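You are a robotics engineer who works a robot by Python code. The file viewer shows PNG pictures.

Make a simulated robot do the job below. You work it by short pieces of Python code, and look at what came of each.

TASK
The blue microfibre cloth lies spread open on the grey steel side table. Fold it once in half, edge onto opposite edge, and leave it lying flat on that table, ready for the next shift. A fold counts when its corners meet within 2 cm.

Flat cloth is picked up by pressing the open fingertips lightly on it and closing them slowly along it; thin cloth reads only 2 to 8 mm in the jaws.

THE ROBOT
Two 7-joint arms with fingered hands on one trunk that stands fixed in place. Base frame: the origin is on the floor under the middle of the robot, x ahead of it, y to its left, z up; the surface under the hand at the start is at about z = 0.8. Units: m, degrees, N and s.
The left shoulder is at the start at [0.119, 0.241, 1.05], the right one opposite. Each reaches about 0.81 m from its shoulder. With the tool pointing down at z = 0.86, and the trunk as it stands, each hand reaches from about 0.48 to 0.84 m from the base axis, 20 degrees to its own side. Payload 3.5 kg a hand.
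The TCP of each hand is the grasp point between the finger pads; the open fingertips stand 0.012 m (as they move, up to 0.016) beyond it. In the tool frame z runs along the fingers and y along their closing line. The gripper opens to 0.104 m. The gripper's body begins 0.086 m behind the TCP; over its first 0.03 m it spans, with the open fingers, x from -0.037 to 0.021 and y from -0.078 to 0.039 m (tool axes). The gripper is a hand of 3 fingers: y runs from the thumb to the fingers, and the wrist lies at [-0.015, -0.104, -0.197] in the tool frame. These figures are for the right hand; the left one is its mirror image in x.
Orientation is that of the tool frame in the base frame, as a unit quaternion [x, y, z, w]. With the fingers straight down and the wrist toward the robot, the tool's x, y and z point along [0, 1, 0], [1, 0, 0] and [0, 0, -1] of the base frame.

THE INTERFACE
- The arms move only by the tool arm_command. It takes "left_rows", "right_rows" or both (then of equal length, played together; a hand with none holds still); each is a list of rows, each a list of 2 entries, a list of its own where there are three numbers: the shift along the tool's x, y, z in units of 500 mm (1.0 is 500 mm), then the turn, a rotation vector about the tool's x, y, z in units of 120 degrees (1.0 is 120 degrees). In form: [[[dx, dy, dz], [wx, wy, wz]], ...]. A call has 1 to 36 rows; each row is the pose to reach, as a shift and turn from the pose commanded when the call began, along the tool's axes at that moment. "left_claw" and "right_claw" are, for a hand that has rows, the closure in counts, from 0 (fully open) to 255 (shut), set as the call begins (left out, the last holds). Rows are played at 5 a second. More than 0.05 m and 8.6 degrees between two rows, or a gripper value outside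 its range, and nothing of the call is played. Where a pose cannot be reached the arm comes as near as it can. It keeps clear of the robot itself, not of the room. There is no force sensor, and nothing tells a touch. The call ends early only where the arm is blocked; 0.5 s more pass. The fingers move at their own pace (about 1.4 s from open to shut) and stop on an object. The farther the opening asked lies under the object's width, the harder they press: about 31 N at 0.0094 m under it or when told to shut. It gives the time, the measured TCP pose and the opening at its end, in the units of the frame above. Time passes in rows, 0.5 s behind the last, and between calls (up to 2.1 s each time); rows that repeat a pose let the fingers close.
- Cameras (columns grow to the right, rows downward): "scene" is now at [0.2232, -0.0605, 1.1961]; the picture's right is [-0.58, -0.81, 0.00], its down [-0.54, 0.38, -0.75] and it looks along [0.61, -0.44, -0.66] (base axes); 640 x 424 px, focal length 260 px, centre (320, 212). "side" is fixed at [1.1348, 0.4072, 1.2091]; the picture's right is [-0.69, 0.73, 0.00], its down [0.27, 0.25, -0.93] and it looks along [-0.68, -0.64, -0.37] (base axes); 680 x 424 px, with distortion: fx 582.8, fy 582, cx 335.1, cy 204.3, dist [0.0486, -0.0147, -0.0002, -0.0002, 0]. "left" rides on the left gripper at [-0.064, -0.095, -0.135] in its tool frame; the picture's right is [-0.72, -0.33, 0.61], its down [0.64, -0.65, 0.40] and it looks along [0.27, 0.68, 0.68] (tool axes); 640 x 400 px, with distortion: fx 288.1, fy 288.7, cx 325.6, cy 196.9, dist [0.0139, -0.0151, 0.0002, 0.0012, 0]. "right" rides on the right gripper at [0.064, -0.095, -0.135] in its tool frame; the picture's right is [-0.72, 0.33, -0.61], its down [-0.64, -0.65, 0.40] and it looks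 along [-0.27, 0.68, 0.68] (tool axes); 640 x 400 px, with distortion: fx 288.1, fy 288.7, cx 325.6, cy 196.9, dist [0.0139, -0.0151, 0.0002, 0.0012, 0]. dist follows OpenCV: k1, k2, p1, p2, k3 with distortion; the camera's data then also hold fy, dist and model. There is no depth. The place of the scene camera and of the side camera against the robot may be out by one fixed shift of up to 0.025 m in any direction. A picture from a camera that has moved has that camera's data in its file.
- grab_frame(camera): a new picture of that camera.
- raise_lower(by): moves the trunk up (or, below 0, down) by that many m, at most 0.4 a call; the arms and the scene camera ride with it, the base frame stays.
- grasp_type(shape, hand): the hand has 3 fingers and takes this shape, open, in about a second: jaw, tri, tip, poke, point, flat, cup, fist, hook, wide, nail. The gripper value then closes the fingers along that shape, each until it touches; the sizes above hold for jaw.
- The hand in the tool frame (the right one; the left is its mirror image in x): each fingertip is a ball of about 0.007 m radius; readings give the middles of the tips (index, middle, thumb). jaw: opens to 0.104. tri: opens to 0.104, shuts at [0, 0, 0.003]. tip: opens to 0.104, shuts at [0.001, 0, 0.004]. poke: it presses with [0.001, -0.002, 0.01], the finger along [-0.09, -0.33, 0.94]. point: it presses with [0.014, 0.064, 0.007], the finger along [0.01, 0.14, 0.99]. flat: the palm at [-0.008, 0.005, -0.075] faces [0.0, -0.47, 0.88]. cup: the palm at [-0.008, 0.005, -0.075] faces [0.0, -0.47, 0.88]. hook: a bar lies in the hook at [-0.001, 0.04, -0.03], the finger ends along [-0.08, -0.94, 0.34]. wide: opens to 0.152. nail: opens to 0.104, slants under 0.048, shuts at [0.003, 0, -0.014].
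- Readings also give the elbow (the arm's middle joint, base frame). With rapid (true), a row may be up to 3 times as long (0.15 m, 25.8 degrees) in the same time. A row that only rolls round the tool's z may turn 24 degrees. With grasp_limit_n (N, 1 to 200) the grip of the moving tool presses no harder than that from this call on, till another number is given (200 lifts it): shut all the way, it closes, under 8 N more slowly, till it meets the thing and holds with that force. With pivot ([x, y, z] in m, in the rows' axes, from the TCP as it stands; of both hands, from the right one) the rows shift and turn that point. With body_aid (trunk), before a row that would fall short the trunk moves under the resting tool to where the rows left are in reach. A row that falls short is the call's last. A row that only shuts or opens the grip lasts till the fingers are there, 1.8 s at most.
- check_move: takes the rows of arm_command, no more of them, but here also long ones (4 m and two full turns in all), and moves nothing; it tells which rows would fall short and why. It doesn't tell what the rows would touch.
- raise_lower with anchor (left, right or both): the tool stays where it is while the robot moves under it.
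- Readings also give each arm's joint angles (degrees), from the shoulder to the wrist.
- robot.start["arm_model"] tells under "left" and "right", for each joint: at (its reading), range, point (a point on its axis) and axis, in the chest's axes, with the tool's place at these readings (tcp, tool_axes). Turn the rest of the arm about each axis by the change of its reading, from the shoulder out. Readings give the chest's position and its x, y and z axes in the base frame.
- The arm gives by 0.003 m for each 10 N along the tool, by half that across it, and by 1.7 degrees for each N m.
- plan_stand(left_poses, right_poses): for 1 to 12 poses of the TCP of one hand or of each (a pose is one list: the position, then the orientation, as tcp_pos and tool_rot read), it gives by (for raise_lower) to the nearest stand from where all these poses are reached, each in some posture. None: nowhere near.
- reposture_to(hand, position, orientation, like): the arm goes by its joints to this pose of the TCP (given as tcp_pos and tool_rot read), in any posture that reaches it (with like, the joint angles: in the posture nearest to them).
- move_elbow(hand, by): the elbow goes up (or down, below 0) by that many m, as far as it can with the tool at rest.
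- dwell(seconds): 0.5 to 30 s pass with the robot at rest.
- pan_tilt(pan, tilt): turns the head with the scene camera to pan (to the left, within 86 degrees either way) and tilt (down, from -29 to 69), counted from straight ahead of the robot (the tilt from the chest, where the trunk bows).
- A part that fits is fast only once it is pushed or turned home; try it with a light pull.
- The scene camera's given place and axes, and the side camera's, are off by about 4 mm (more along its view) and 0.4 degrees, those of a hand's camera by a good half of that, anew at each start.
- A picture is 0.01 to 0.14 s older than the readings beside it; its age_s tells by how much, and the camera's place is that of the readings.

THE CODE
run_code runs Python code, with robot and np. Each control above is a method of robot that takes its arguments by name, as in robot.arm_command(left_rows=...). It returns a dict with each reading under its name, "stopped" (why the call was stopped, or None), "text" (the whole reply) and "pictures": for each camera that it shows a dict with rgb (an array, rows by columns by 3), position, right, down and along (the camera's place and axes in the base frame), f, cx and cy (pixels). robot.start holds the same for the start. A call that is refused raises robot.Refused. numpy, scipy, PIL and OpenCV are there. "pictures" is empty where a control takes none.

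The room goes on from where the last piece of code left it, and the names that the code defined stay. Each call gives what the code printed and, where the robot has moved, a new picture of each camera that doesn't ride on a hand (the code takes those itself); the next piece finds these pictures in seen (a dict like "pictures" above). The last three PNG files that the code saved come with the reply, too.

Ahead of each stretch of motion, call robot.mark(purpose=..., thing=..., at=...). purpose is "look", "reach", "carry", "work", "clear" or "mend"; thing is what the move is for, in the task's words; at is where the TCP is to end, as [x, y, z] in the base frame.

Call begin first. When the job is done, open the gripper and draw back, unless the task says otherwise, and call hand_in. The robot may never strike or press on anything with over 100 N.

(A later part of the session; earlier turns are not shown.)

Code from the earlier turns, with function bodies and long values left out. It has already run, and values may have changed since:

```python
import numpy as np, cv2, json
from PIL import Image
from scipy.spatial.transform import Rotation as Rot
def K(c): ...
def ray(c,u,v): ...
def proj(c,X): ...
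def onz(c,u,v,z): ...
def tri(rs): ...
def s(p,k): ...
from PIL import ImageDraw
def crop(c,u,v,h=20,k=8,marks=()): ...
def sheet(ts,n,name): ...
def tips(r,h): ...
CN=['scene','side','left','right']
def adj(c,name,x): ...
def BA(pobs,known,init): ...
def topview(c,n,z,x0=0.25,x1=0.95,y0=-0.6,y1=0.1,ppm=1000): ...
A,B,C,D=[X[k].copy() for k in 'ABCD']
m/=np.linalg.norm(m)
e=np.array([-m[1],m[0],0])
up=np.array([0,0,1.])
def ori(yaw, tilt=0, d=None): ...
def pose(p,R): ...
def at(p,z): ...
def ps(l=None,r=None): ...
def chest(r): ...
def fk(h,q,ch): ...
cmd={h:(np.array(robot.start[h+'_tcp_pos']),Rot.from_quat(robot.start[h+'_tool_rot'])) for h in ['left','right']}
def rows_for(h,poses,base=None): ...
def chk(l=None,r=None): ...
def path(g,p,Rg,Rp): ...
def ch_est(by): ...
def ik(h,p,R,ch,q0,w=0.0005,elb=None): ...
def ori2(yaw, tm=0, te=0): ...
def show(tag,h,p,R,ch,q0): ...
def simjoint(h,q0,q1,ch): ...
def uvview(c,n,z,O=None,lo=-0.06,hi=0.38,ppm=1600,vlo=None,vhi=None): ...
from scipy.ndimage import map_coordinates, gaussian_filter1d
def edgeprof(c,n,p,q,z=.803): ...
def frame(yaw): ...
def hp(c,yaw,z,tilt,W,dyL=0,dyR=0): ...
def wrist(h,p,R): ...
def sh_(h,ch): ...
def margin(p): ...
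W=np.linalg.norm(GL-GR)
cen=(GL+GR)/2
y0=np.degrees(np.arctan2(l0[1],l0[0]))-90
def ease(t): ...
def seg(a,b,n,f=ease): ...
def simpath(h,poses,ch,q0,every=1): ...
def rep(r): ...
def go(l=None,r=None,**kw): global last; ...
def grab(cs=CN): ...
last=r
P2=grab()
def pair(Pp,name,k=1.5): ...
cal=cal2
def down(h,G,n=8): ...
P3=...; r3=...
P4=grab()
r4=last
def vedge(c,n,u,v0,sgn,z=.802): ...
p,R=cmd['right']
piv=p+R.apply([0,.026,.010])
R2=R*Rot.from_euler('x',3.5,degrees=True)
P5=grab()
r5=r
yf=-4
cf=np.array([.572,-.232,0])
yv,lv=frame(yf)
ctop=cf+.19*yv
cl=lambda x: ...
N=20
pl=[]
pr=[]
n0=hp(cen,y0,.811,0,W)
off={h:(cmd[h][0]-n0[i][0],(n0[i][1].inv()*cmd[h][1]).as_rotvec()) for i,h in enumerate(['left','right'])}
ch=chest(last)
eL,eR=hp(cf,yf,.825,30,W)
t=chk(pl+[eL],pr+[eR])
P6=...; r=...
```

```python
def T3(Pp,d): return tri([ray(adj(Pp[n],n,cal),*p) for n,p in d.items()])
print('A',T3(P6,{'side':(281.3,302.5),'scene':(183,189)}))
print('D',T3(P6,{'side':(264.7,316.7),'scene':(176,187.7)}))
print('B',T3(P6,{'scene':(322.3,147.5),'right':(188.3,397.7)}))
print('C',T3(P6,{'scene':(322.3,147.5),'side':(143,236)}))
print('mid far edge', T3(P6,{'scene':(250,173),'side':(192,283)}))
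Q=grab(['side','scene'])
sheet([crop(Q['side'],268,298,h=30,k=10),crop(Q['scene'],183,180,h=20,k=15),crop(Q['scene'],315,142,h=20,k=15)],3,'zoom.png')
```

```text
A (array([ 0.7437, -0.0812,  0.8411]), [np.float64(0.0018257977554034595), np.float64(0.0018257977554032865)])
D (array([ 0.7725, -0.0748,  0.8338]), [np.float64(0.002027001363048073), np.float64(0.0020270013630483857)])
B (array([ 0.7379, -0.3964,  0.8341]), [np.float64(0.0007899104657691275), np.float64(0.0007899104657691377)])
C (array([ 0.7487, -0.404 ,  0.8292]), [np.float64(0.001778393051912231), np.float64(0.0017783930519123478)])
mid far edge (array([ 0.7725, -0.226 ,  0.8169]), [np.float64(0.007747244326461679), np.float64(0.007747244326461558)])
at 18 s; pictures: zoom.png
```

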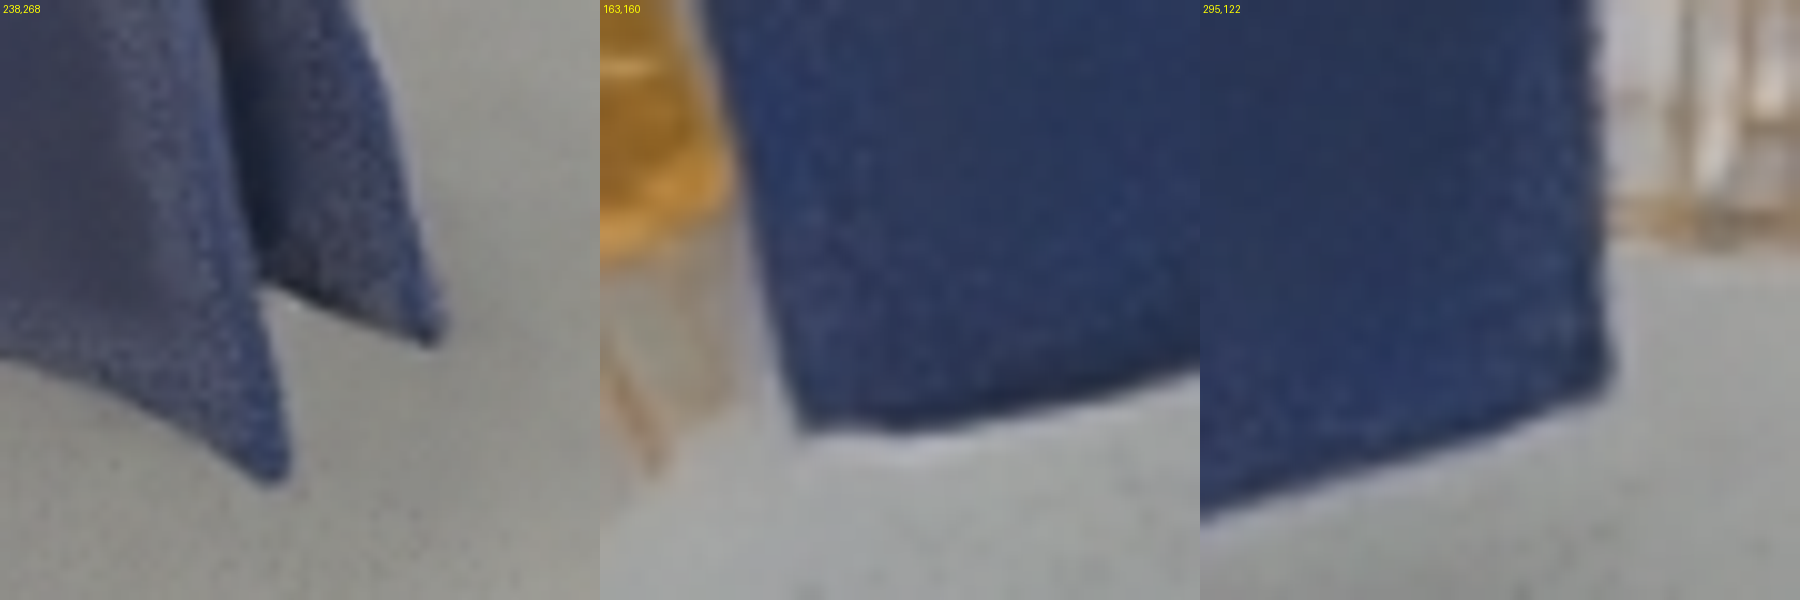

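```python
from scipy.interpolate import PchipInterpolator
Stot=0.205
tt=[0,.15,.3,.45,.62,.8,.92,1]
Ss=PchipInterpolator(tt,[0,.008,.04,.083,.13,.177,.199,Stot]); Zs=PchipInterpolator(tt,[.978,.957,.940,.921,.880,.838,.825,.823])
N=18; pl=[];pr=[]
for k in range(1,N+1):
    t=k/N; L_,R_=hp(ctop-float(Ss(t))*yv,yf,float(Zs(t)),28+2*t,W); pl.append(L_); pr.append(R_)
qL=simpath('left',pl,chest(last),last['left_joint angles'],6); qR=simpath('right',pr,chest(last),last['right_joint angles'],6)
t=chk(pl,pr); print(t)
if t.startswith('every row'):
    robot.mark(purpose='carry',thing='blue microfibre cloth',at=[float(v) for v in pl[-1][0]])
    r=go(pl,pr)
    P7=grab(); r7=r; pair(P7,'hands.png',1.5)
    sheet([topview(P7[c],c,.804,x0=.48,x1=.82,y0=-.46,y1=0.0,ppm=1800) for c in CN],2,'top.png')
    crop(P7['side'],290,265,h=120,k=5).save('zoom.png')
```

```text
left 0 [ 0.77  -0.107  0.97 ] [131 -12 -95  49  51 -63  69] 0.0mm 0.0deg elbow [0.43 0.15 1.06] 0.552
left 6 [ 0.706 -0.103  0.93 ] [131  -4 -98  77  44 -74  87] 0.0mm 0.0deg elbow [0.44 0.19 1.06] 0.491
left 12 [ 0.614 -0.096  0.854] [ 127   -2 -102  102   37  -89  106] 0.0mm 0.0deg elbow [0.45 0.2  1.04] 0.412
left 17 [ 0.567 -0.093  0.823] [ 125   -4 -105  110   35  -97  114] 0.0mm 0.0deg elbow [0.45 0.19 1.03] 0.380
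right 0 [ 0.751 -0.383  0.97 ] [ 127   61  -87   89 -122   52 -138] 0.0mm 0.0deg elbow [ 0.32 -0.49  1.01] 0.453
right 6 [ 0.687 -0.378  0.93 ] [ 124   73  -88  110 -130   54 -127] 0.0mm 0.0deg elbow [ 0.27 -0.52  0.99] 0.382
right 12 [ 0.594 -0.372  0.854] [ 117   90  -93  133 -148   52 -112] 0.0mm 0.0deg elbow [ 0.18 -0.54  0.97] 0.284
right 17 [ 0.547 -0.369  0.823] [ 113   98  -98  142 -159   50 -105] 0.0mm 0.0deg elbow [ 0.14 -0.54  0.96] 0.243
every row is in reach
left fingertips at the last pose, as now bent (base frame): [[0.574, -0.099, 0.825], [0.574, -0.082, 0.825], [0.56, -0.092, 0.82]]
right fingertips at the last pose, as now bent (base frame): [[0.557, -0.362, 0.823], [0.553, -0.379, 0.823], [0.542, -0.365, 0.818]]
t 22.0 stopped None
left [ 0.567  -0.0932  0.825 ] err mm [ 0.3 -0.   2. ] rot err [-0.12  0.18 -0.09] w 0.0029 q [116.1, -2.0, -97.0, 110.6, 26.8, -103.6, 104.7] elbow [0.4563, 0.2021, 0.98]
    tips [[-0.0062, 0.008, 0.0038], [0.0111, 0.0068, 0.0029], [0.0004, -0.0075, 0.0013]] tip z [0.8257 0.8259 0.8201]
right [ 0.5467 -0.3681  0.8223] err mm [-0.7  0.6 -0.7] rot err [0.01 0.17 0.24] w 0.0005 q [110.3, 98.7, -94.7, 142.9, -158.8, 50.3, -103.9] elbow [0.1413, -0.5444, 0.9655]
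    tips [[0.0072, 0.0084, 0.0045], [-0.0079, 0.005, 0.002], [0.0026, -0.0044, 0.0014]] tip z [0.8226 0.823  0.8189]
at 22 s; pictures: scene, side, hands.png, top.png, zoom.png
```

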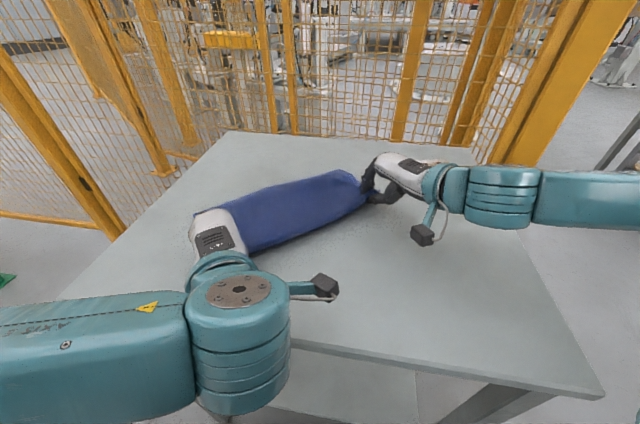

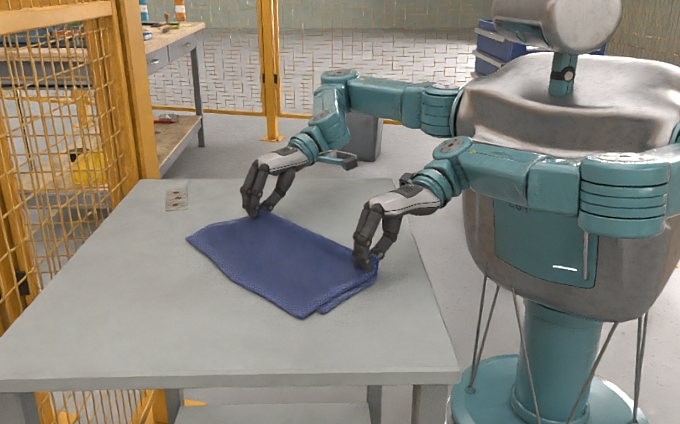

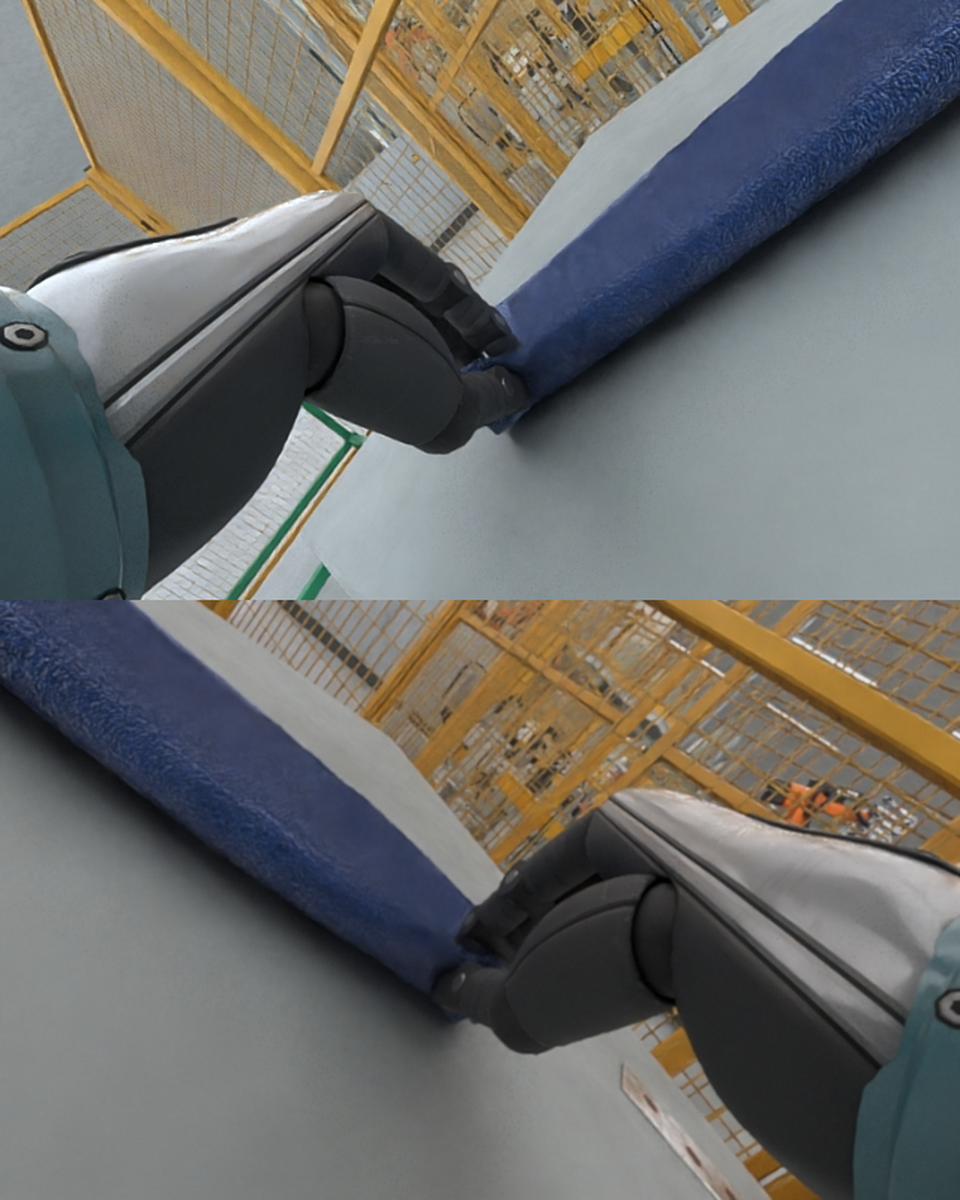

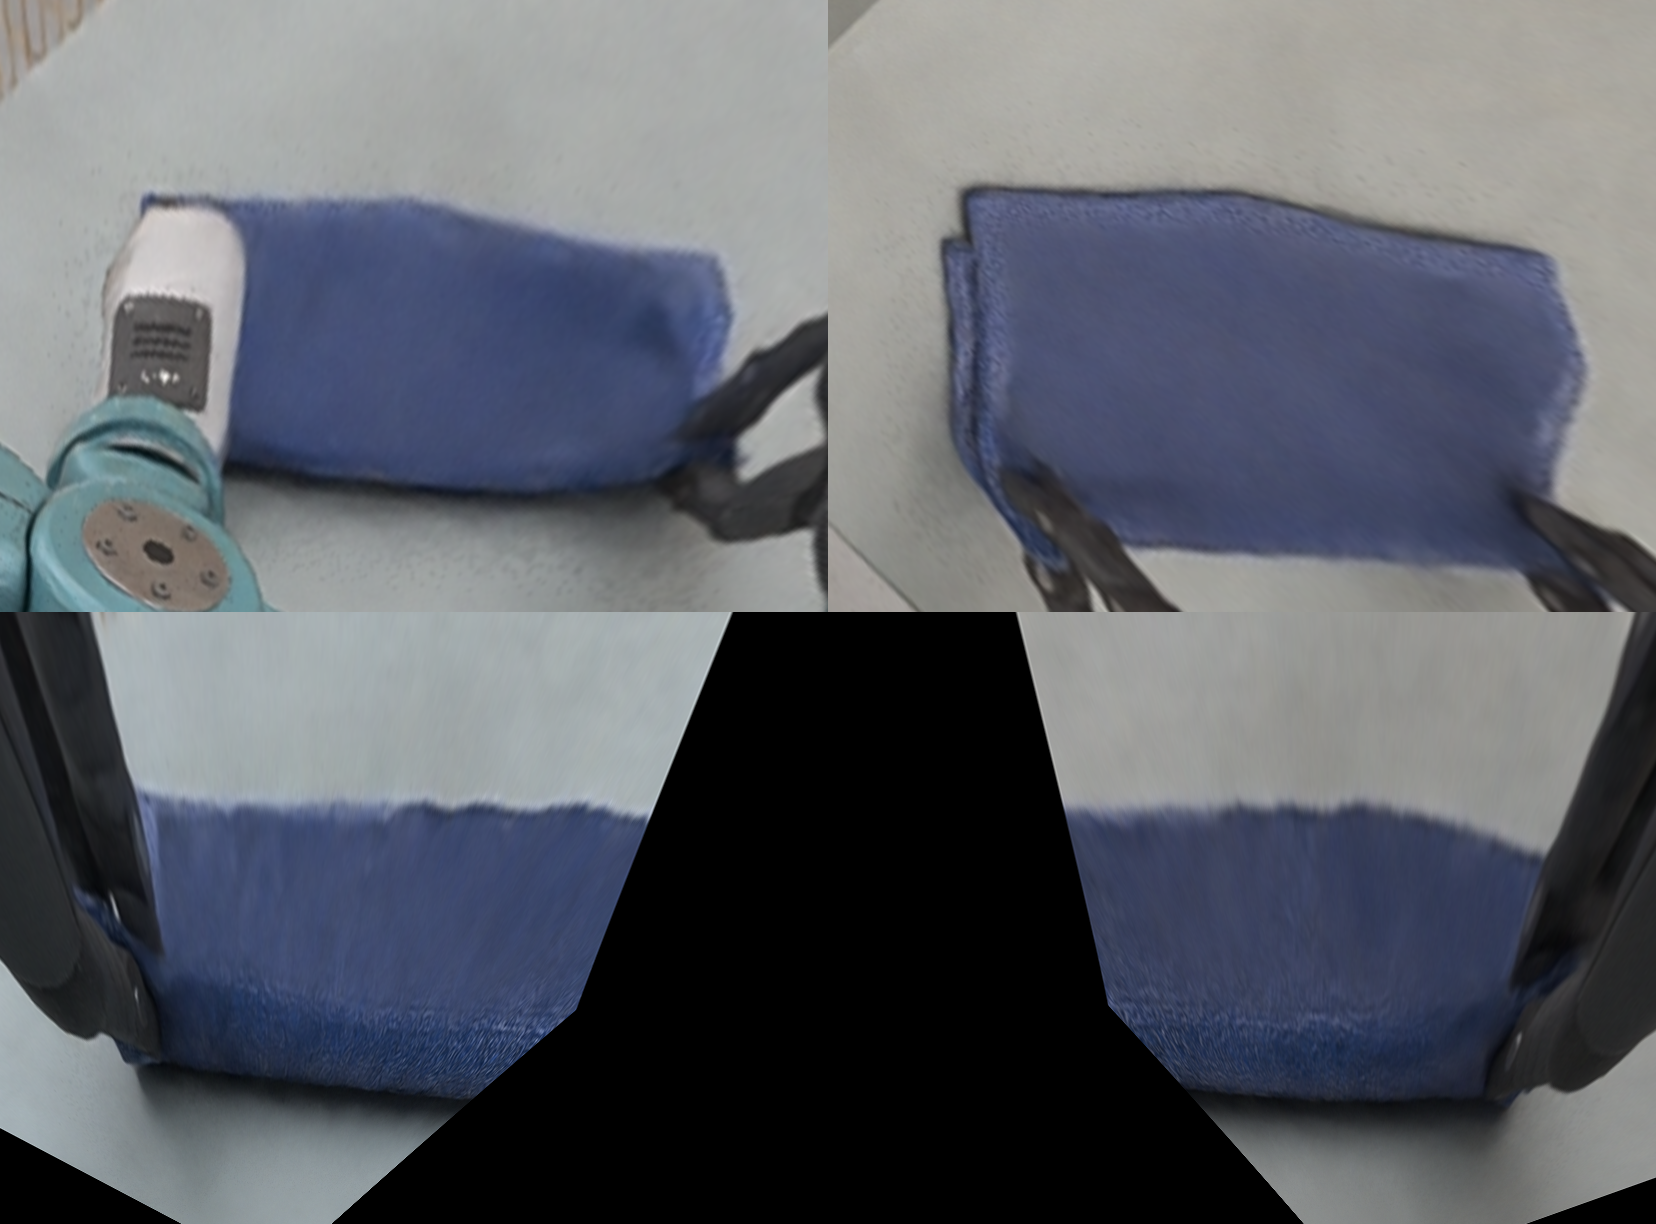

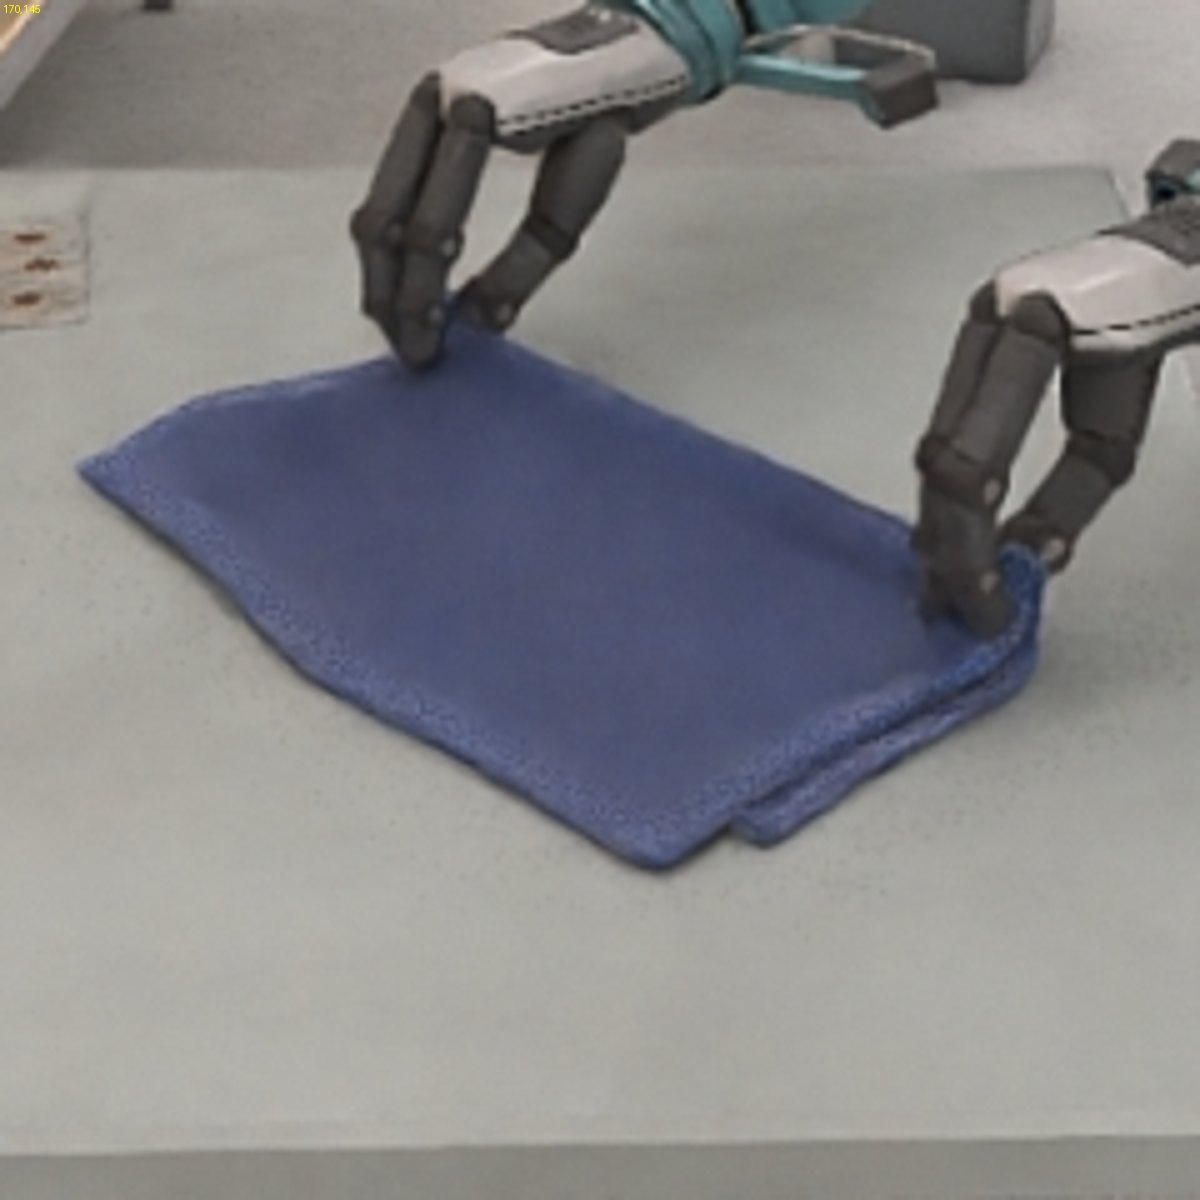

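```python
def planeview(c,n,O,ax,ay,xr,yr,ppm):
    c=adj(c,n,cal); W_=int((xr[1]-xr[0])*ppm); H=int((yr[1]-yr[0])*ppm)
    ii,jj=np.mgrid[:H,:W_]
    G=(O+(xr[0]+jj/ppm)[...,None]*ax+(yr[1]-ii/ppm)[...,None]*ay).reshape(-1,3)
    Y=G-c['position']; Y=np.stack([Y@c['right'],Y@c['down'],Y@c['along']],1)
    a=Y[:,0]/Y[:,2]; b=Y[:,1]/Y[:,2]; d=c.get('dist',np.zeros(5)); r2=a*a+b*b; k=1+d[0]*r2+d[1]*r2*r2
    u=c['f']*(a*k+2*d[2]*a*b+d[3]*(r2+2*a*a))+c['cx']; v=c.get('fy',c['f'])*(b*k+d[2]*(r2+2*b*b)+2*d[3]*a*b)+c['cy']
    bad=(Y[:,2]<0.01)|(r2>2.6); u[bad]=-9
    im=Image.fromarray(cv2.remap(c['rgb'],u.reshape(H,W_).astype('f'),v.reshape(H,W_).astype('f'),cv2.INTER_CUBIC))
    dr=ImageDraw.Draw(im)
    for x in np.arange(np.ceil(xr[0]*50)/50,xr[1],.02):
        for y in np.arange(np.ceil(yr[0]*50)/50,yr[1],.02):
            px,py=(x-xr[0])*ppm,(yr[1]-y)*ppm; dr.ellipse((px-1.5,py-1.5,px+1.5,py+1.5),fill=(255,0,0) if abs(x)>1e-6 and abs(y)>1e-6 else (255,255,0))
    return im
OL=at(cmd['left'][0],.8)+.026*lv; OR=at(cmd['right'][0],.8)-.024*lv
Q=grab()
sheet([planeview(Q['side'],'side',OL,yv,up,(-.04,.18),(-.02,.07),6000),planeview(Q['side'],'side',OR,yv,up,(-.04,.18),(-.02,.07),6000),planeview(Q['scene'],'scene',OR,yv,up,(-.04,.18),(-.02,.07),6000)],1,'prof.png')
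sheet([crop(Q['side'],345,285,h=45,k=9),crop(Q['side'],225,235,h=45,k=9),crop(Q['scene'],345,190,h=45,k=9),crop(Q['right'],290,235,h=81,k=5)],2,'zoom.png')
print('D',onz(adj(Q['side'],'side',cal),301.5,318,.804),'A',onz(adj(Q['side'],'side',cal),323,313.7,.801),'C',T3(Q,{'side':(185.5,238.5),'scene':(337,169.5)}))
```

```text
D [ 0.712  -0.0773  0.804 ] A [ 0.6822 -0.0674  0.801 ] C (array([ 0.6792, -0.3945,  0.8039]), [np.float64(0.0019486750028498581), np.float64(0.00194867500284985)])
at 22 s; pictures: prof.png, zoom.png
```

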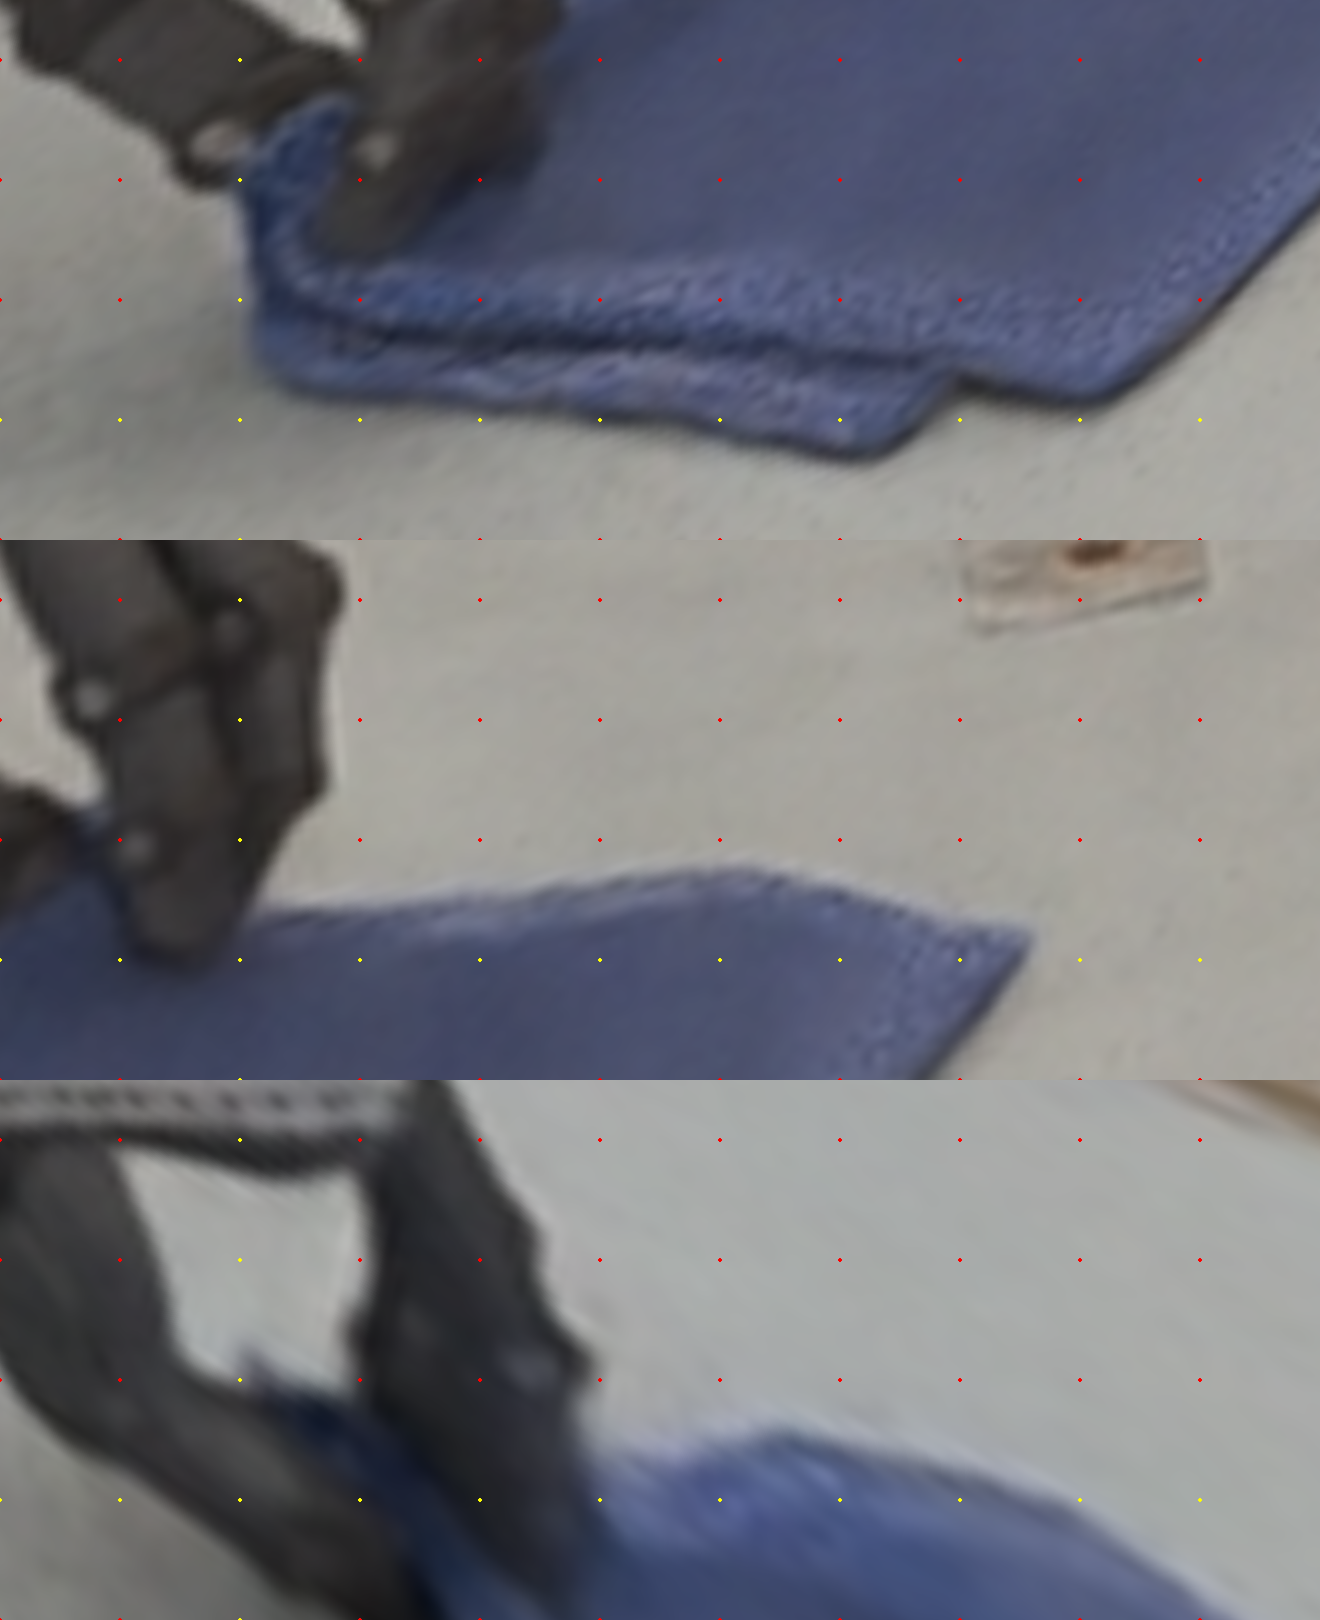

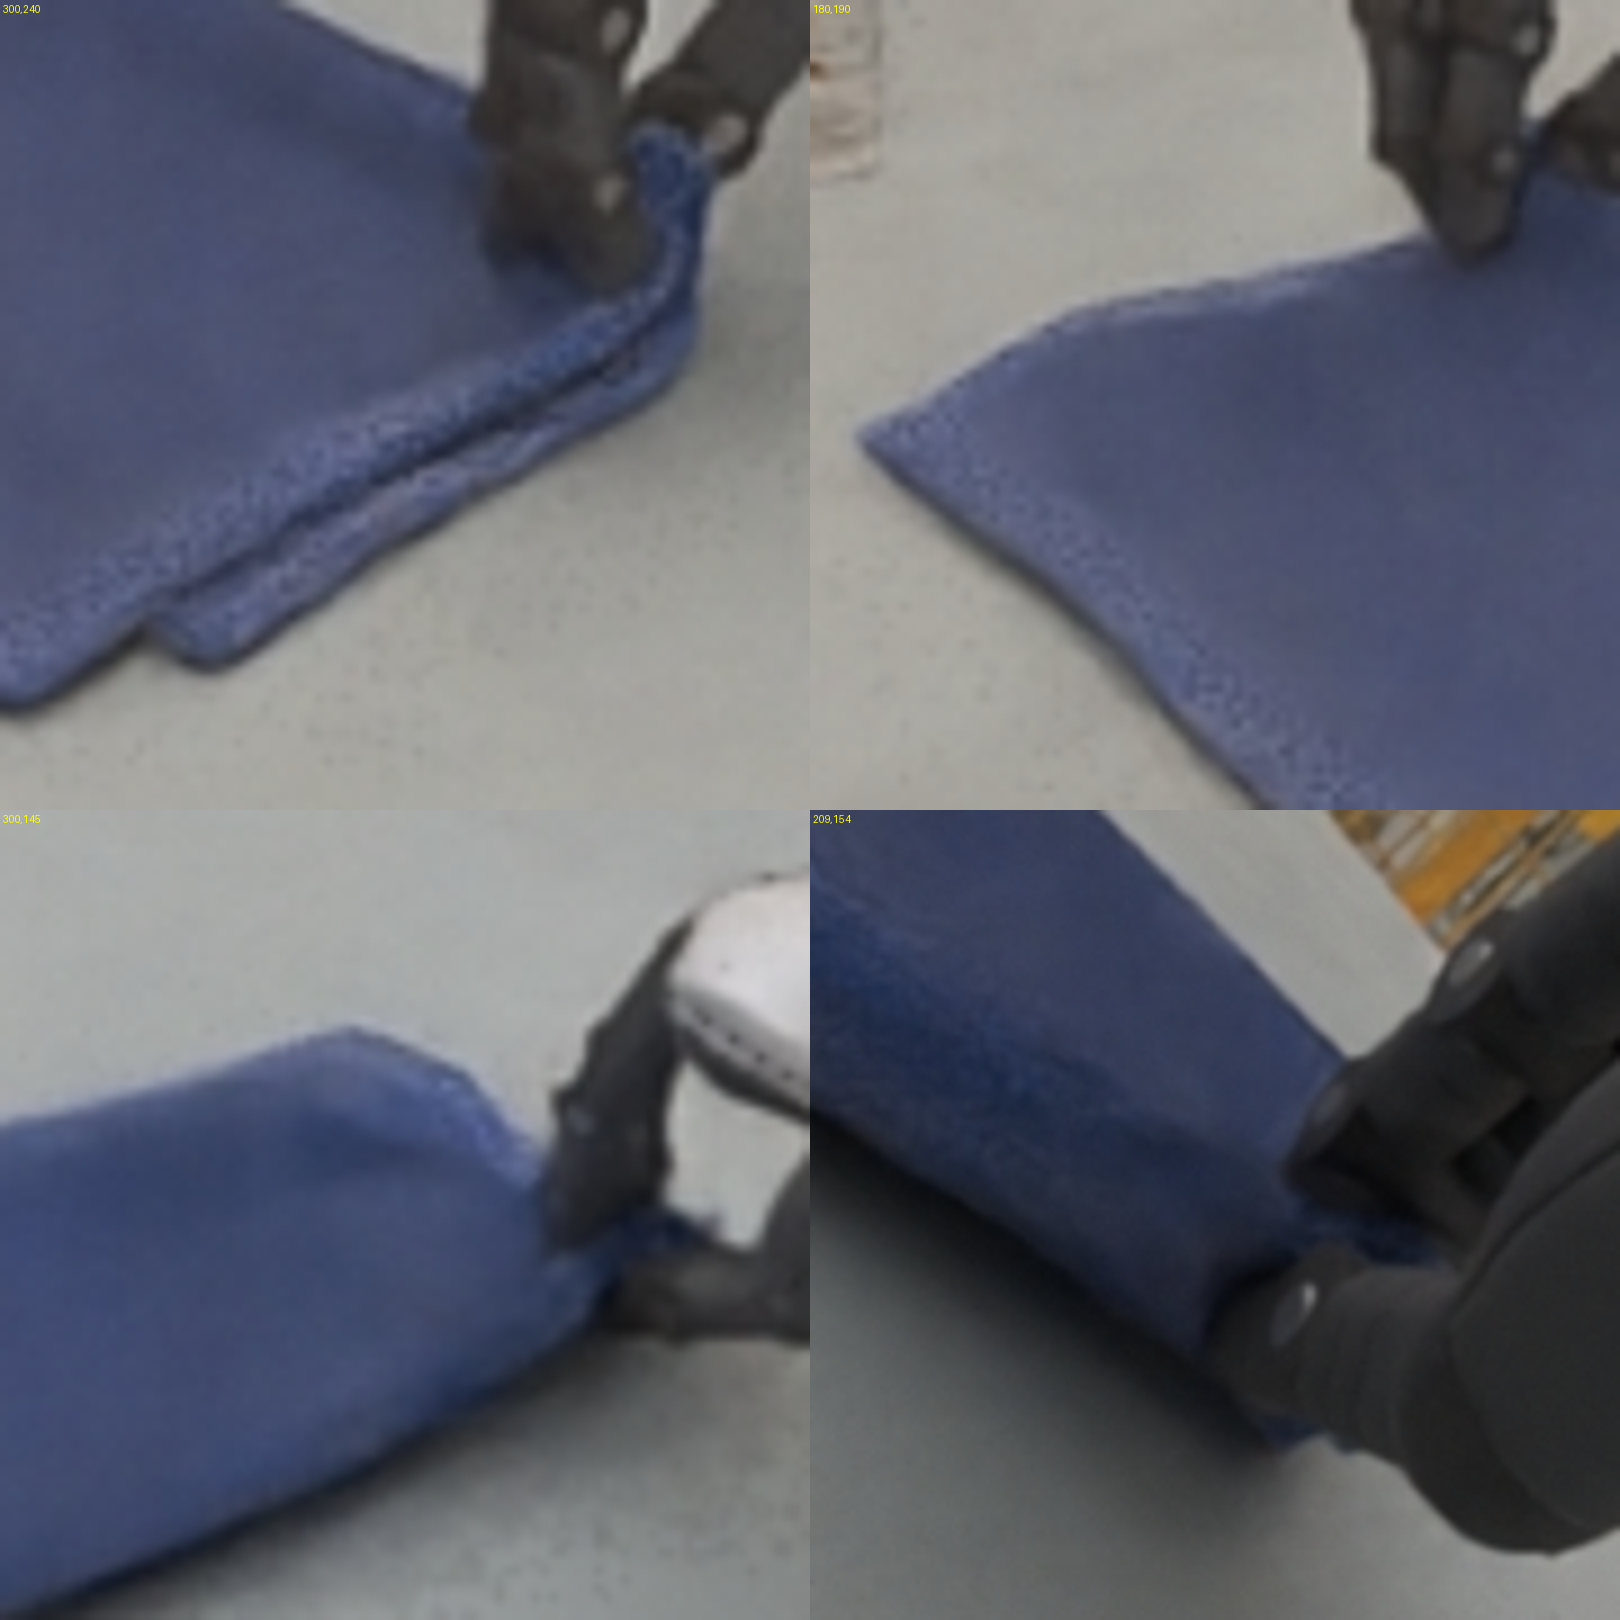

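```python
cnow=(cmd['left'][0]+cmd['right'][0])/2; print(cnow)
ctop2=at(cnow,0)-0.04*yv-0.004*lv
N=14; pl=[];pr=[]
for k in range(1,N+1):
    t=k/N; a=ease(t); b=ease(cl((t-.3)/.7)); g=ease(cl(t/.85))
    L_,R_=hp(at(cnow,0)+(ctop2-at(cnow,0))*b,yf,.823+(.972-.823)*a,30-28*g,W); pl.append(L_); pr.append(R_)
fut=[hp(ctop2+s_*yv,yf,z,tl,W) for s_,z,tl in [(.07,.935,0),(.14,.875,-2),(.21,.817,-4)]]
qL=simpath('left',pl+[f[0] for f in fut],chest(last),last['left_joint angles'],3); qR=simpath('right',pr+[f[1] for f in fut],chest(last),last['right_joint angles'],3)
t=chk(pl+[f[0] for f in fut],pr+[f[1] for f in fut]); print(t)
print('margins',[round(margin(ctop2+a*yv+b*lv),3) for a in(0,.24) for b in(-.165,.165)])
if t.startswith('every row'):
    robot.mark(purpose='mend',thing='blue microfibre cloth',at=[float(v) for v in pl[-1][0]])
    r=go(pl,pr)
    P8=grab(); r8=r; pair(P8,'hands.png',1.5)
    sheet([crop(P8['side'],335,200,h=110,k=4),crop(P8['scene'],260,190,h=110,k=4)],2,'zoom.png')
```

```text
[ 0.557 -0.231  0.823]
left 0 [ 0.567 -0.093  0.825] [ 116   -2  -96  110   27 -103  104] 0.0mm 0.0deg elbow [0.46 0.2  0.98] 0.379
left 3 [ 0.567 -0.093  0.853] [ 118   -1  -89  108   37 -102   98] 0.0mm 0.0deg elbow [0.46 0.21 1.  ] 0.389
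left 6 [ 0.559 -0.093  0.898] [ 122   -1  -79  100   51 -103   89] 0.0mm 0.0deg elbow [0.45 0.2  1.02] 0.415
left 9 [ 0.541 -0.094  0.942] [ 126   -4  -71   93   62 -107   83] 0.0mm 0.0deg elbow [0.45 0.19 1.04] 0.443
left 12 [ 0.528 -0.094  0.97 ] [ 129   -5  -68   90   66 -110   82] 0.0mm 0.0deg elbow [0.44 0.19 1.06] 0.452
left 15 [ 0.666 -0.104  0.875] [120 -10 -76  58  58 -88  61] 0.0mm 0.0deg elbow [0.45 0.16 1.01] 0.535
left 16 [ 0.736 -0.109  0.817] [119 -23 -90  22  72 -68  44] 5.5mm 1.7deg elbow [0.42 0.1  0.99] 0.580
right 0 [ 0.547 -0.369  0.825] [ 111   99  -94  143 -156   51 -106] 0.0mm 0.0deg elbow [ 0.14 -0.54  0.96] 0.241
right 3 [ 0.547 -0.369  0.853] [ 115   96  -85  140 -134   58 -119] 0.0mm 0.0deg elbow [ 0.16 -0.54  0.97] 0.255
right 6 [ 0.539 -0.369  0.898] [ 123   89  -77  132 -111   74 -131] 0.0mm 0.0deg elbow [ 0.19 -0.54  0.98] 0.291
right 9 [ 0.522 -0.369  0.942] [ 130   82  -72  123  -98   89 -136] 0.0mm 0.0deg elbow [ 0.22 -0.54  0.99] 0.327
right 12 [ 0.508 -0.37   0.97 ] [ 133   80  -70  120  -93   96 -137] 0.0mm 0.0deg elbow [ 0.23 -0.53  1.  ] 0.339
right 15 [ 0.647 -0.38   0.875] [ 120   65  -79   96 -105   78 -145] 0.0mm 0.0deg elbow [ 0.31 -0.5   0.99] 0.433
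right 16 [ 0.717 -0.385  0.817] [ 114   53  -81   75 -106   70 -153] 0.0mm 0.0deg elbow [ 0.36 -0.47  0.98] 0.496
left hand would fall short: row 17 (row 17: joint 2 at its end (1 is at the shoulder); short by 0.018 m and 1.0 degrees; the last pose is in reach with the trunk moved by -0.05 m; with body_aid the robot looks for a place from which the rows are in reach)
left fingertips at the last pose, as now bent (base frame): [[0.743, -0.115, 0.814], [0.743, -0.098, 0.815], [0.728, -0.108, 0.818]]
right fingertips at the last pose, as now bent (base frame): [[0.725, -0.378, 0.811], [0.72, -0.392, 0.813], [0.711, -0.381, 0.815]]
margins [np.float64(0.204), np.float64(0.052), np.float64(0.094), np.float64(0.057)]
at 22 s; pictures: scene, side
```

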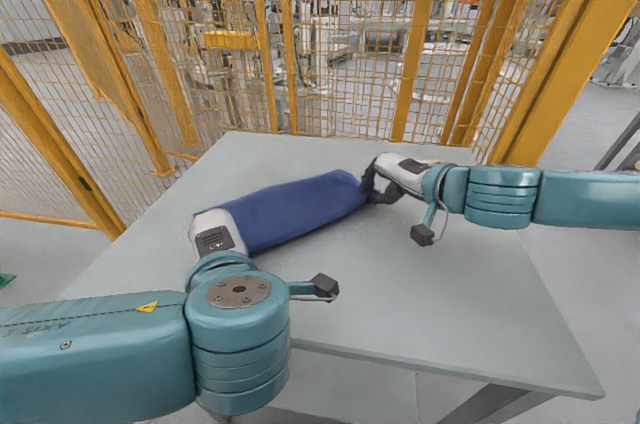

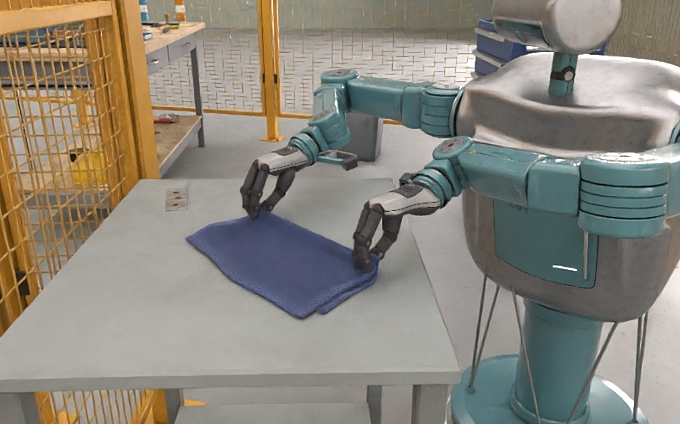

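```python
yf2=0; yv2,lv2=frame(yf2); ctop2=np.array([.502,-.226,0])
N=14; pl=[];pr=[]
for k in range(1,N+1):
    t=k/N; a=ease(t); b=ease(cl((t-.2)/.8)); g=ease(cl(t/.8))
    L_,R_=hp(at(cnow,0)+(ctop2-at(cnow,0))*b,yf+(yf2-yf)*b,.823+(.972-.823)*a,30-28*g,W); pl.append(L_); pr.append(R_)
fut=[hp(ctop2+s_*yv2,yf2,z,tl,W) for s_,z,tl in [(.07,.935,0),(.14,.875,-1),(.21,.817,-2)]]
qL=simpath('left',pl+[f[0] for f in fut],chest(last),last['left_joint angles'],4); qR=simpath('right',pr+[f[1] for f in fut],chest(last),last['right_joint angles'],4)
t=chk(pl+[f[0] for f in fut],pr+[f[1] for f in fut]); print(t)
print('margins',[round(margin(ctop2+a*yv2+b*lv2),3) for a in(0,.24) for b in(-.165,.165)])
if t.startswith('every row'):
    robot.mark(purpose='mend',thing='blue microfibre cloth',at=[float(v) for v in pl[-1][0]])
    r=go(pl,pr)
    P8=grab(); r8=r; pair(P8,'hands.png',1.5)
    sheet([crop(P8['side'],350,200,h=110,k=4),crop(P8['scene'],260,190,h=146,k=3)],2,'zoom.png')
```

```text
left 0 [ 0.567 -0.093  0.825] [ 116   -2  -96  110   28 -103  104] 0.0mm 0.0deg elbow [0.46 0.2  0.98] 0.379
left 4 [ 0.56  -0.093  0.866] [ 119   -1  -85  106   43 -103   95] 0.0mm 0.0deg elbow [0.46 0.21 1.  ] 0.396
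left 8 [ 0.529 -0.09   0.929] [ 124   -4  -72   97   61 -110   89] 0.0mm 0.0deg elbow [0.45 0.19 1.04] 0.428
left 12 [ 0.503 -0.088  0.97 ] [ 129   -6  -67   94   67 -115   90] 0.0mm 0.0deg elbow [0.44 0.18 1.06] 0.438
left 16 [ 0.712 -0.088  0.817] [115 -13 -80  46  55 -79  59] 0.0mm 0.0deg elbow [0.44 0.15 0.98] 0.557
right 0 [ 0.547 -0.369  0.825] [ 111   99  -94  143 -156   51 -106] 0.0mm 0.0deg elbow [ 0.14 -0.54  0.96] 0.241
right 4 [ 0.543 -0.368  0.866] [ 118   94  -82  137 -123   63 -125] 0.0mm 0.0deg elbow [ 0.17 -0.54  0.97] 0.266
right 8 [ 0.521 -0.366  0.929] [ 128   84  -73  126  -98   85 -137] 0.0mm 0.0deg elbow [ 0.21 -0.54  0.99] 0.317
right 12 [ 0.503 -0.364  0.97 ] [ 133   81  -69  121  -91   94 -140] 0.0mm 0.0deg elbow [ 0.22 -0.53  1.  ] 0.337
right 16 [ 0.712 -0.364  0.817] [ 113   55  -81   80 -106   68 -153] 0.0mm 0.0deg elbow [ 0.35 -0.47  0.97] 0.481
every row is in reach
left fingertips at the last pose, as now bent (base frame): [[0.719, -0.093, 0.814], [0.718, -0.076, 0.815], [0.704, -0.087, 0.818]]
right fingertips at the last pose, as now bent (base frame): [[0.72, -0.356, 0.811], [0.716, -0.371, 0.813], [0.706, -0.361, 0.815]]
margins [np.float64(0.206), np.float64(0.028), np.float64(0.112), np.float64(0.059)]
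t 25.7 stopped None
left [ 0.5014 -0.0892  0.9729] err mm [-0.6 -1.3  0.9] rot err [ 0.22 -0.    0.16] w 0.0001 q [146.5, -1.2, -83.4, 93.5, 85.6, -96.8, 94.0] elbow [0.4035, 0.2036, 1.1357]
    tips [[-0.0061, 0.0064, 0.0042], [0.0119, 0.0055, 0.0027], [-0.0001, -0.0065, 0.0022]] tip z [0.9689 0.9704 0.9705]
right [ 0.502  -0.3637  0.9708] err mm [ 0.   0.4 -1.2] rot err [-0.27  0.16  0.16] w 0.0005 q [136.3, 80.9, -72.0, 121.1, -90.6, 93.6, -140.0] elbow [0.2202, -0.5364, 1.0035]
    tips [[0.0072, 0.0084, 0.0045], [-0.008, 0.004, 0.0023], [0.0034, -0.0058, 0.0018]] tip z [0.9667 0.9686 0.9688]
at 26 s; pictures: scene, side, hands.png, zoom.png
```

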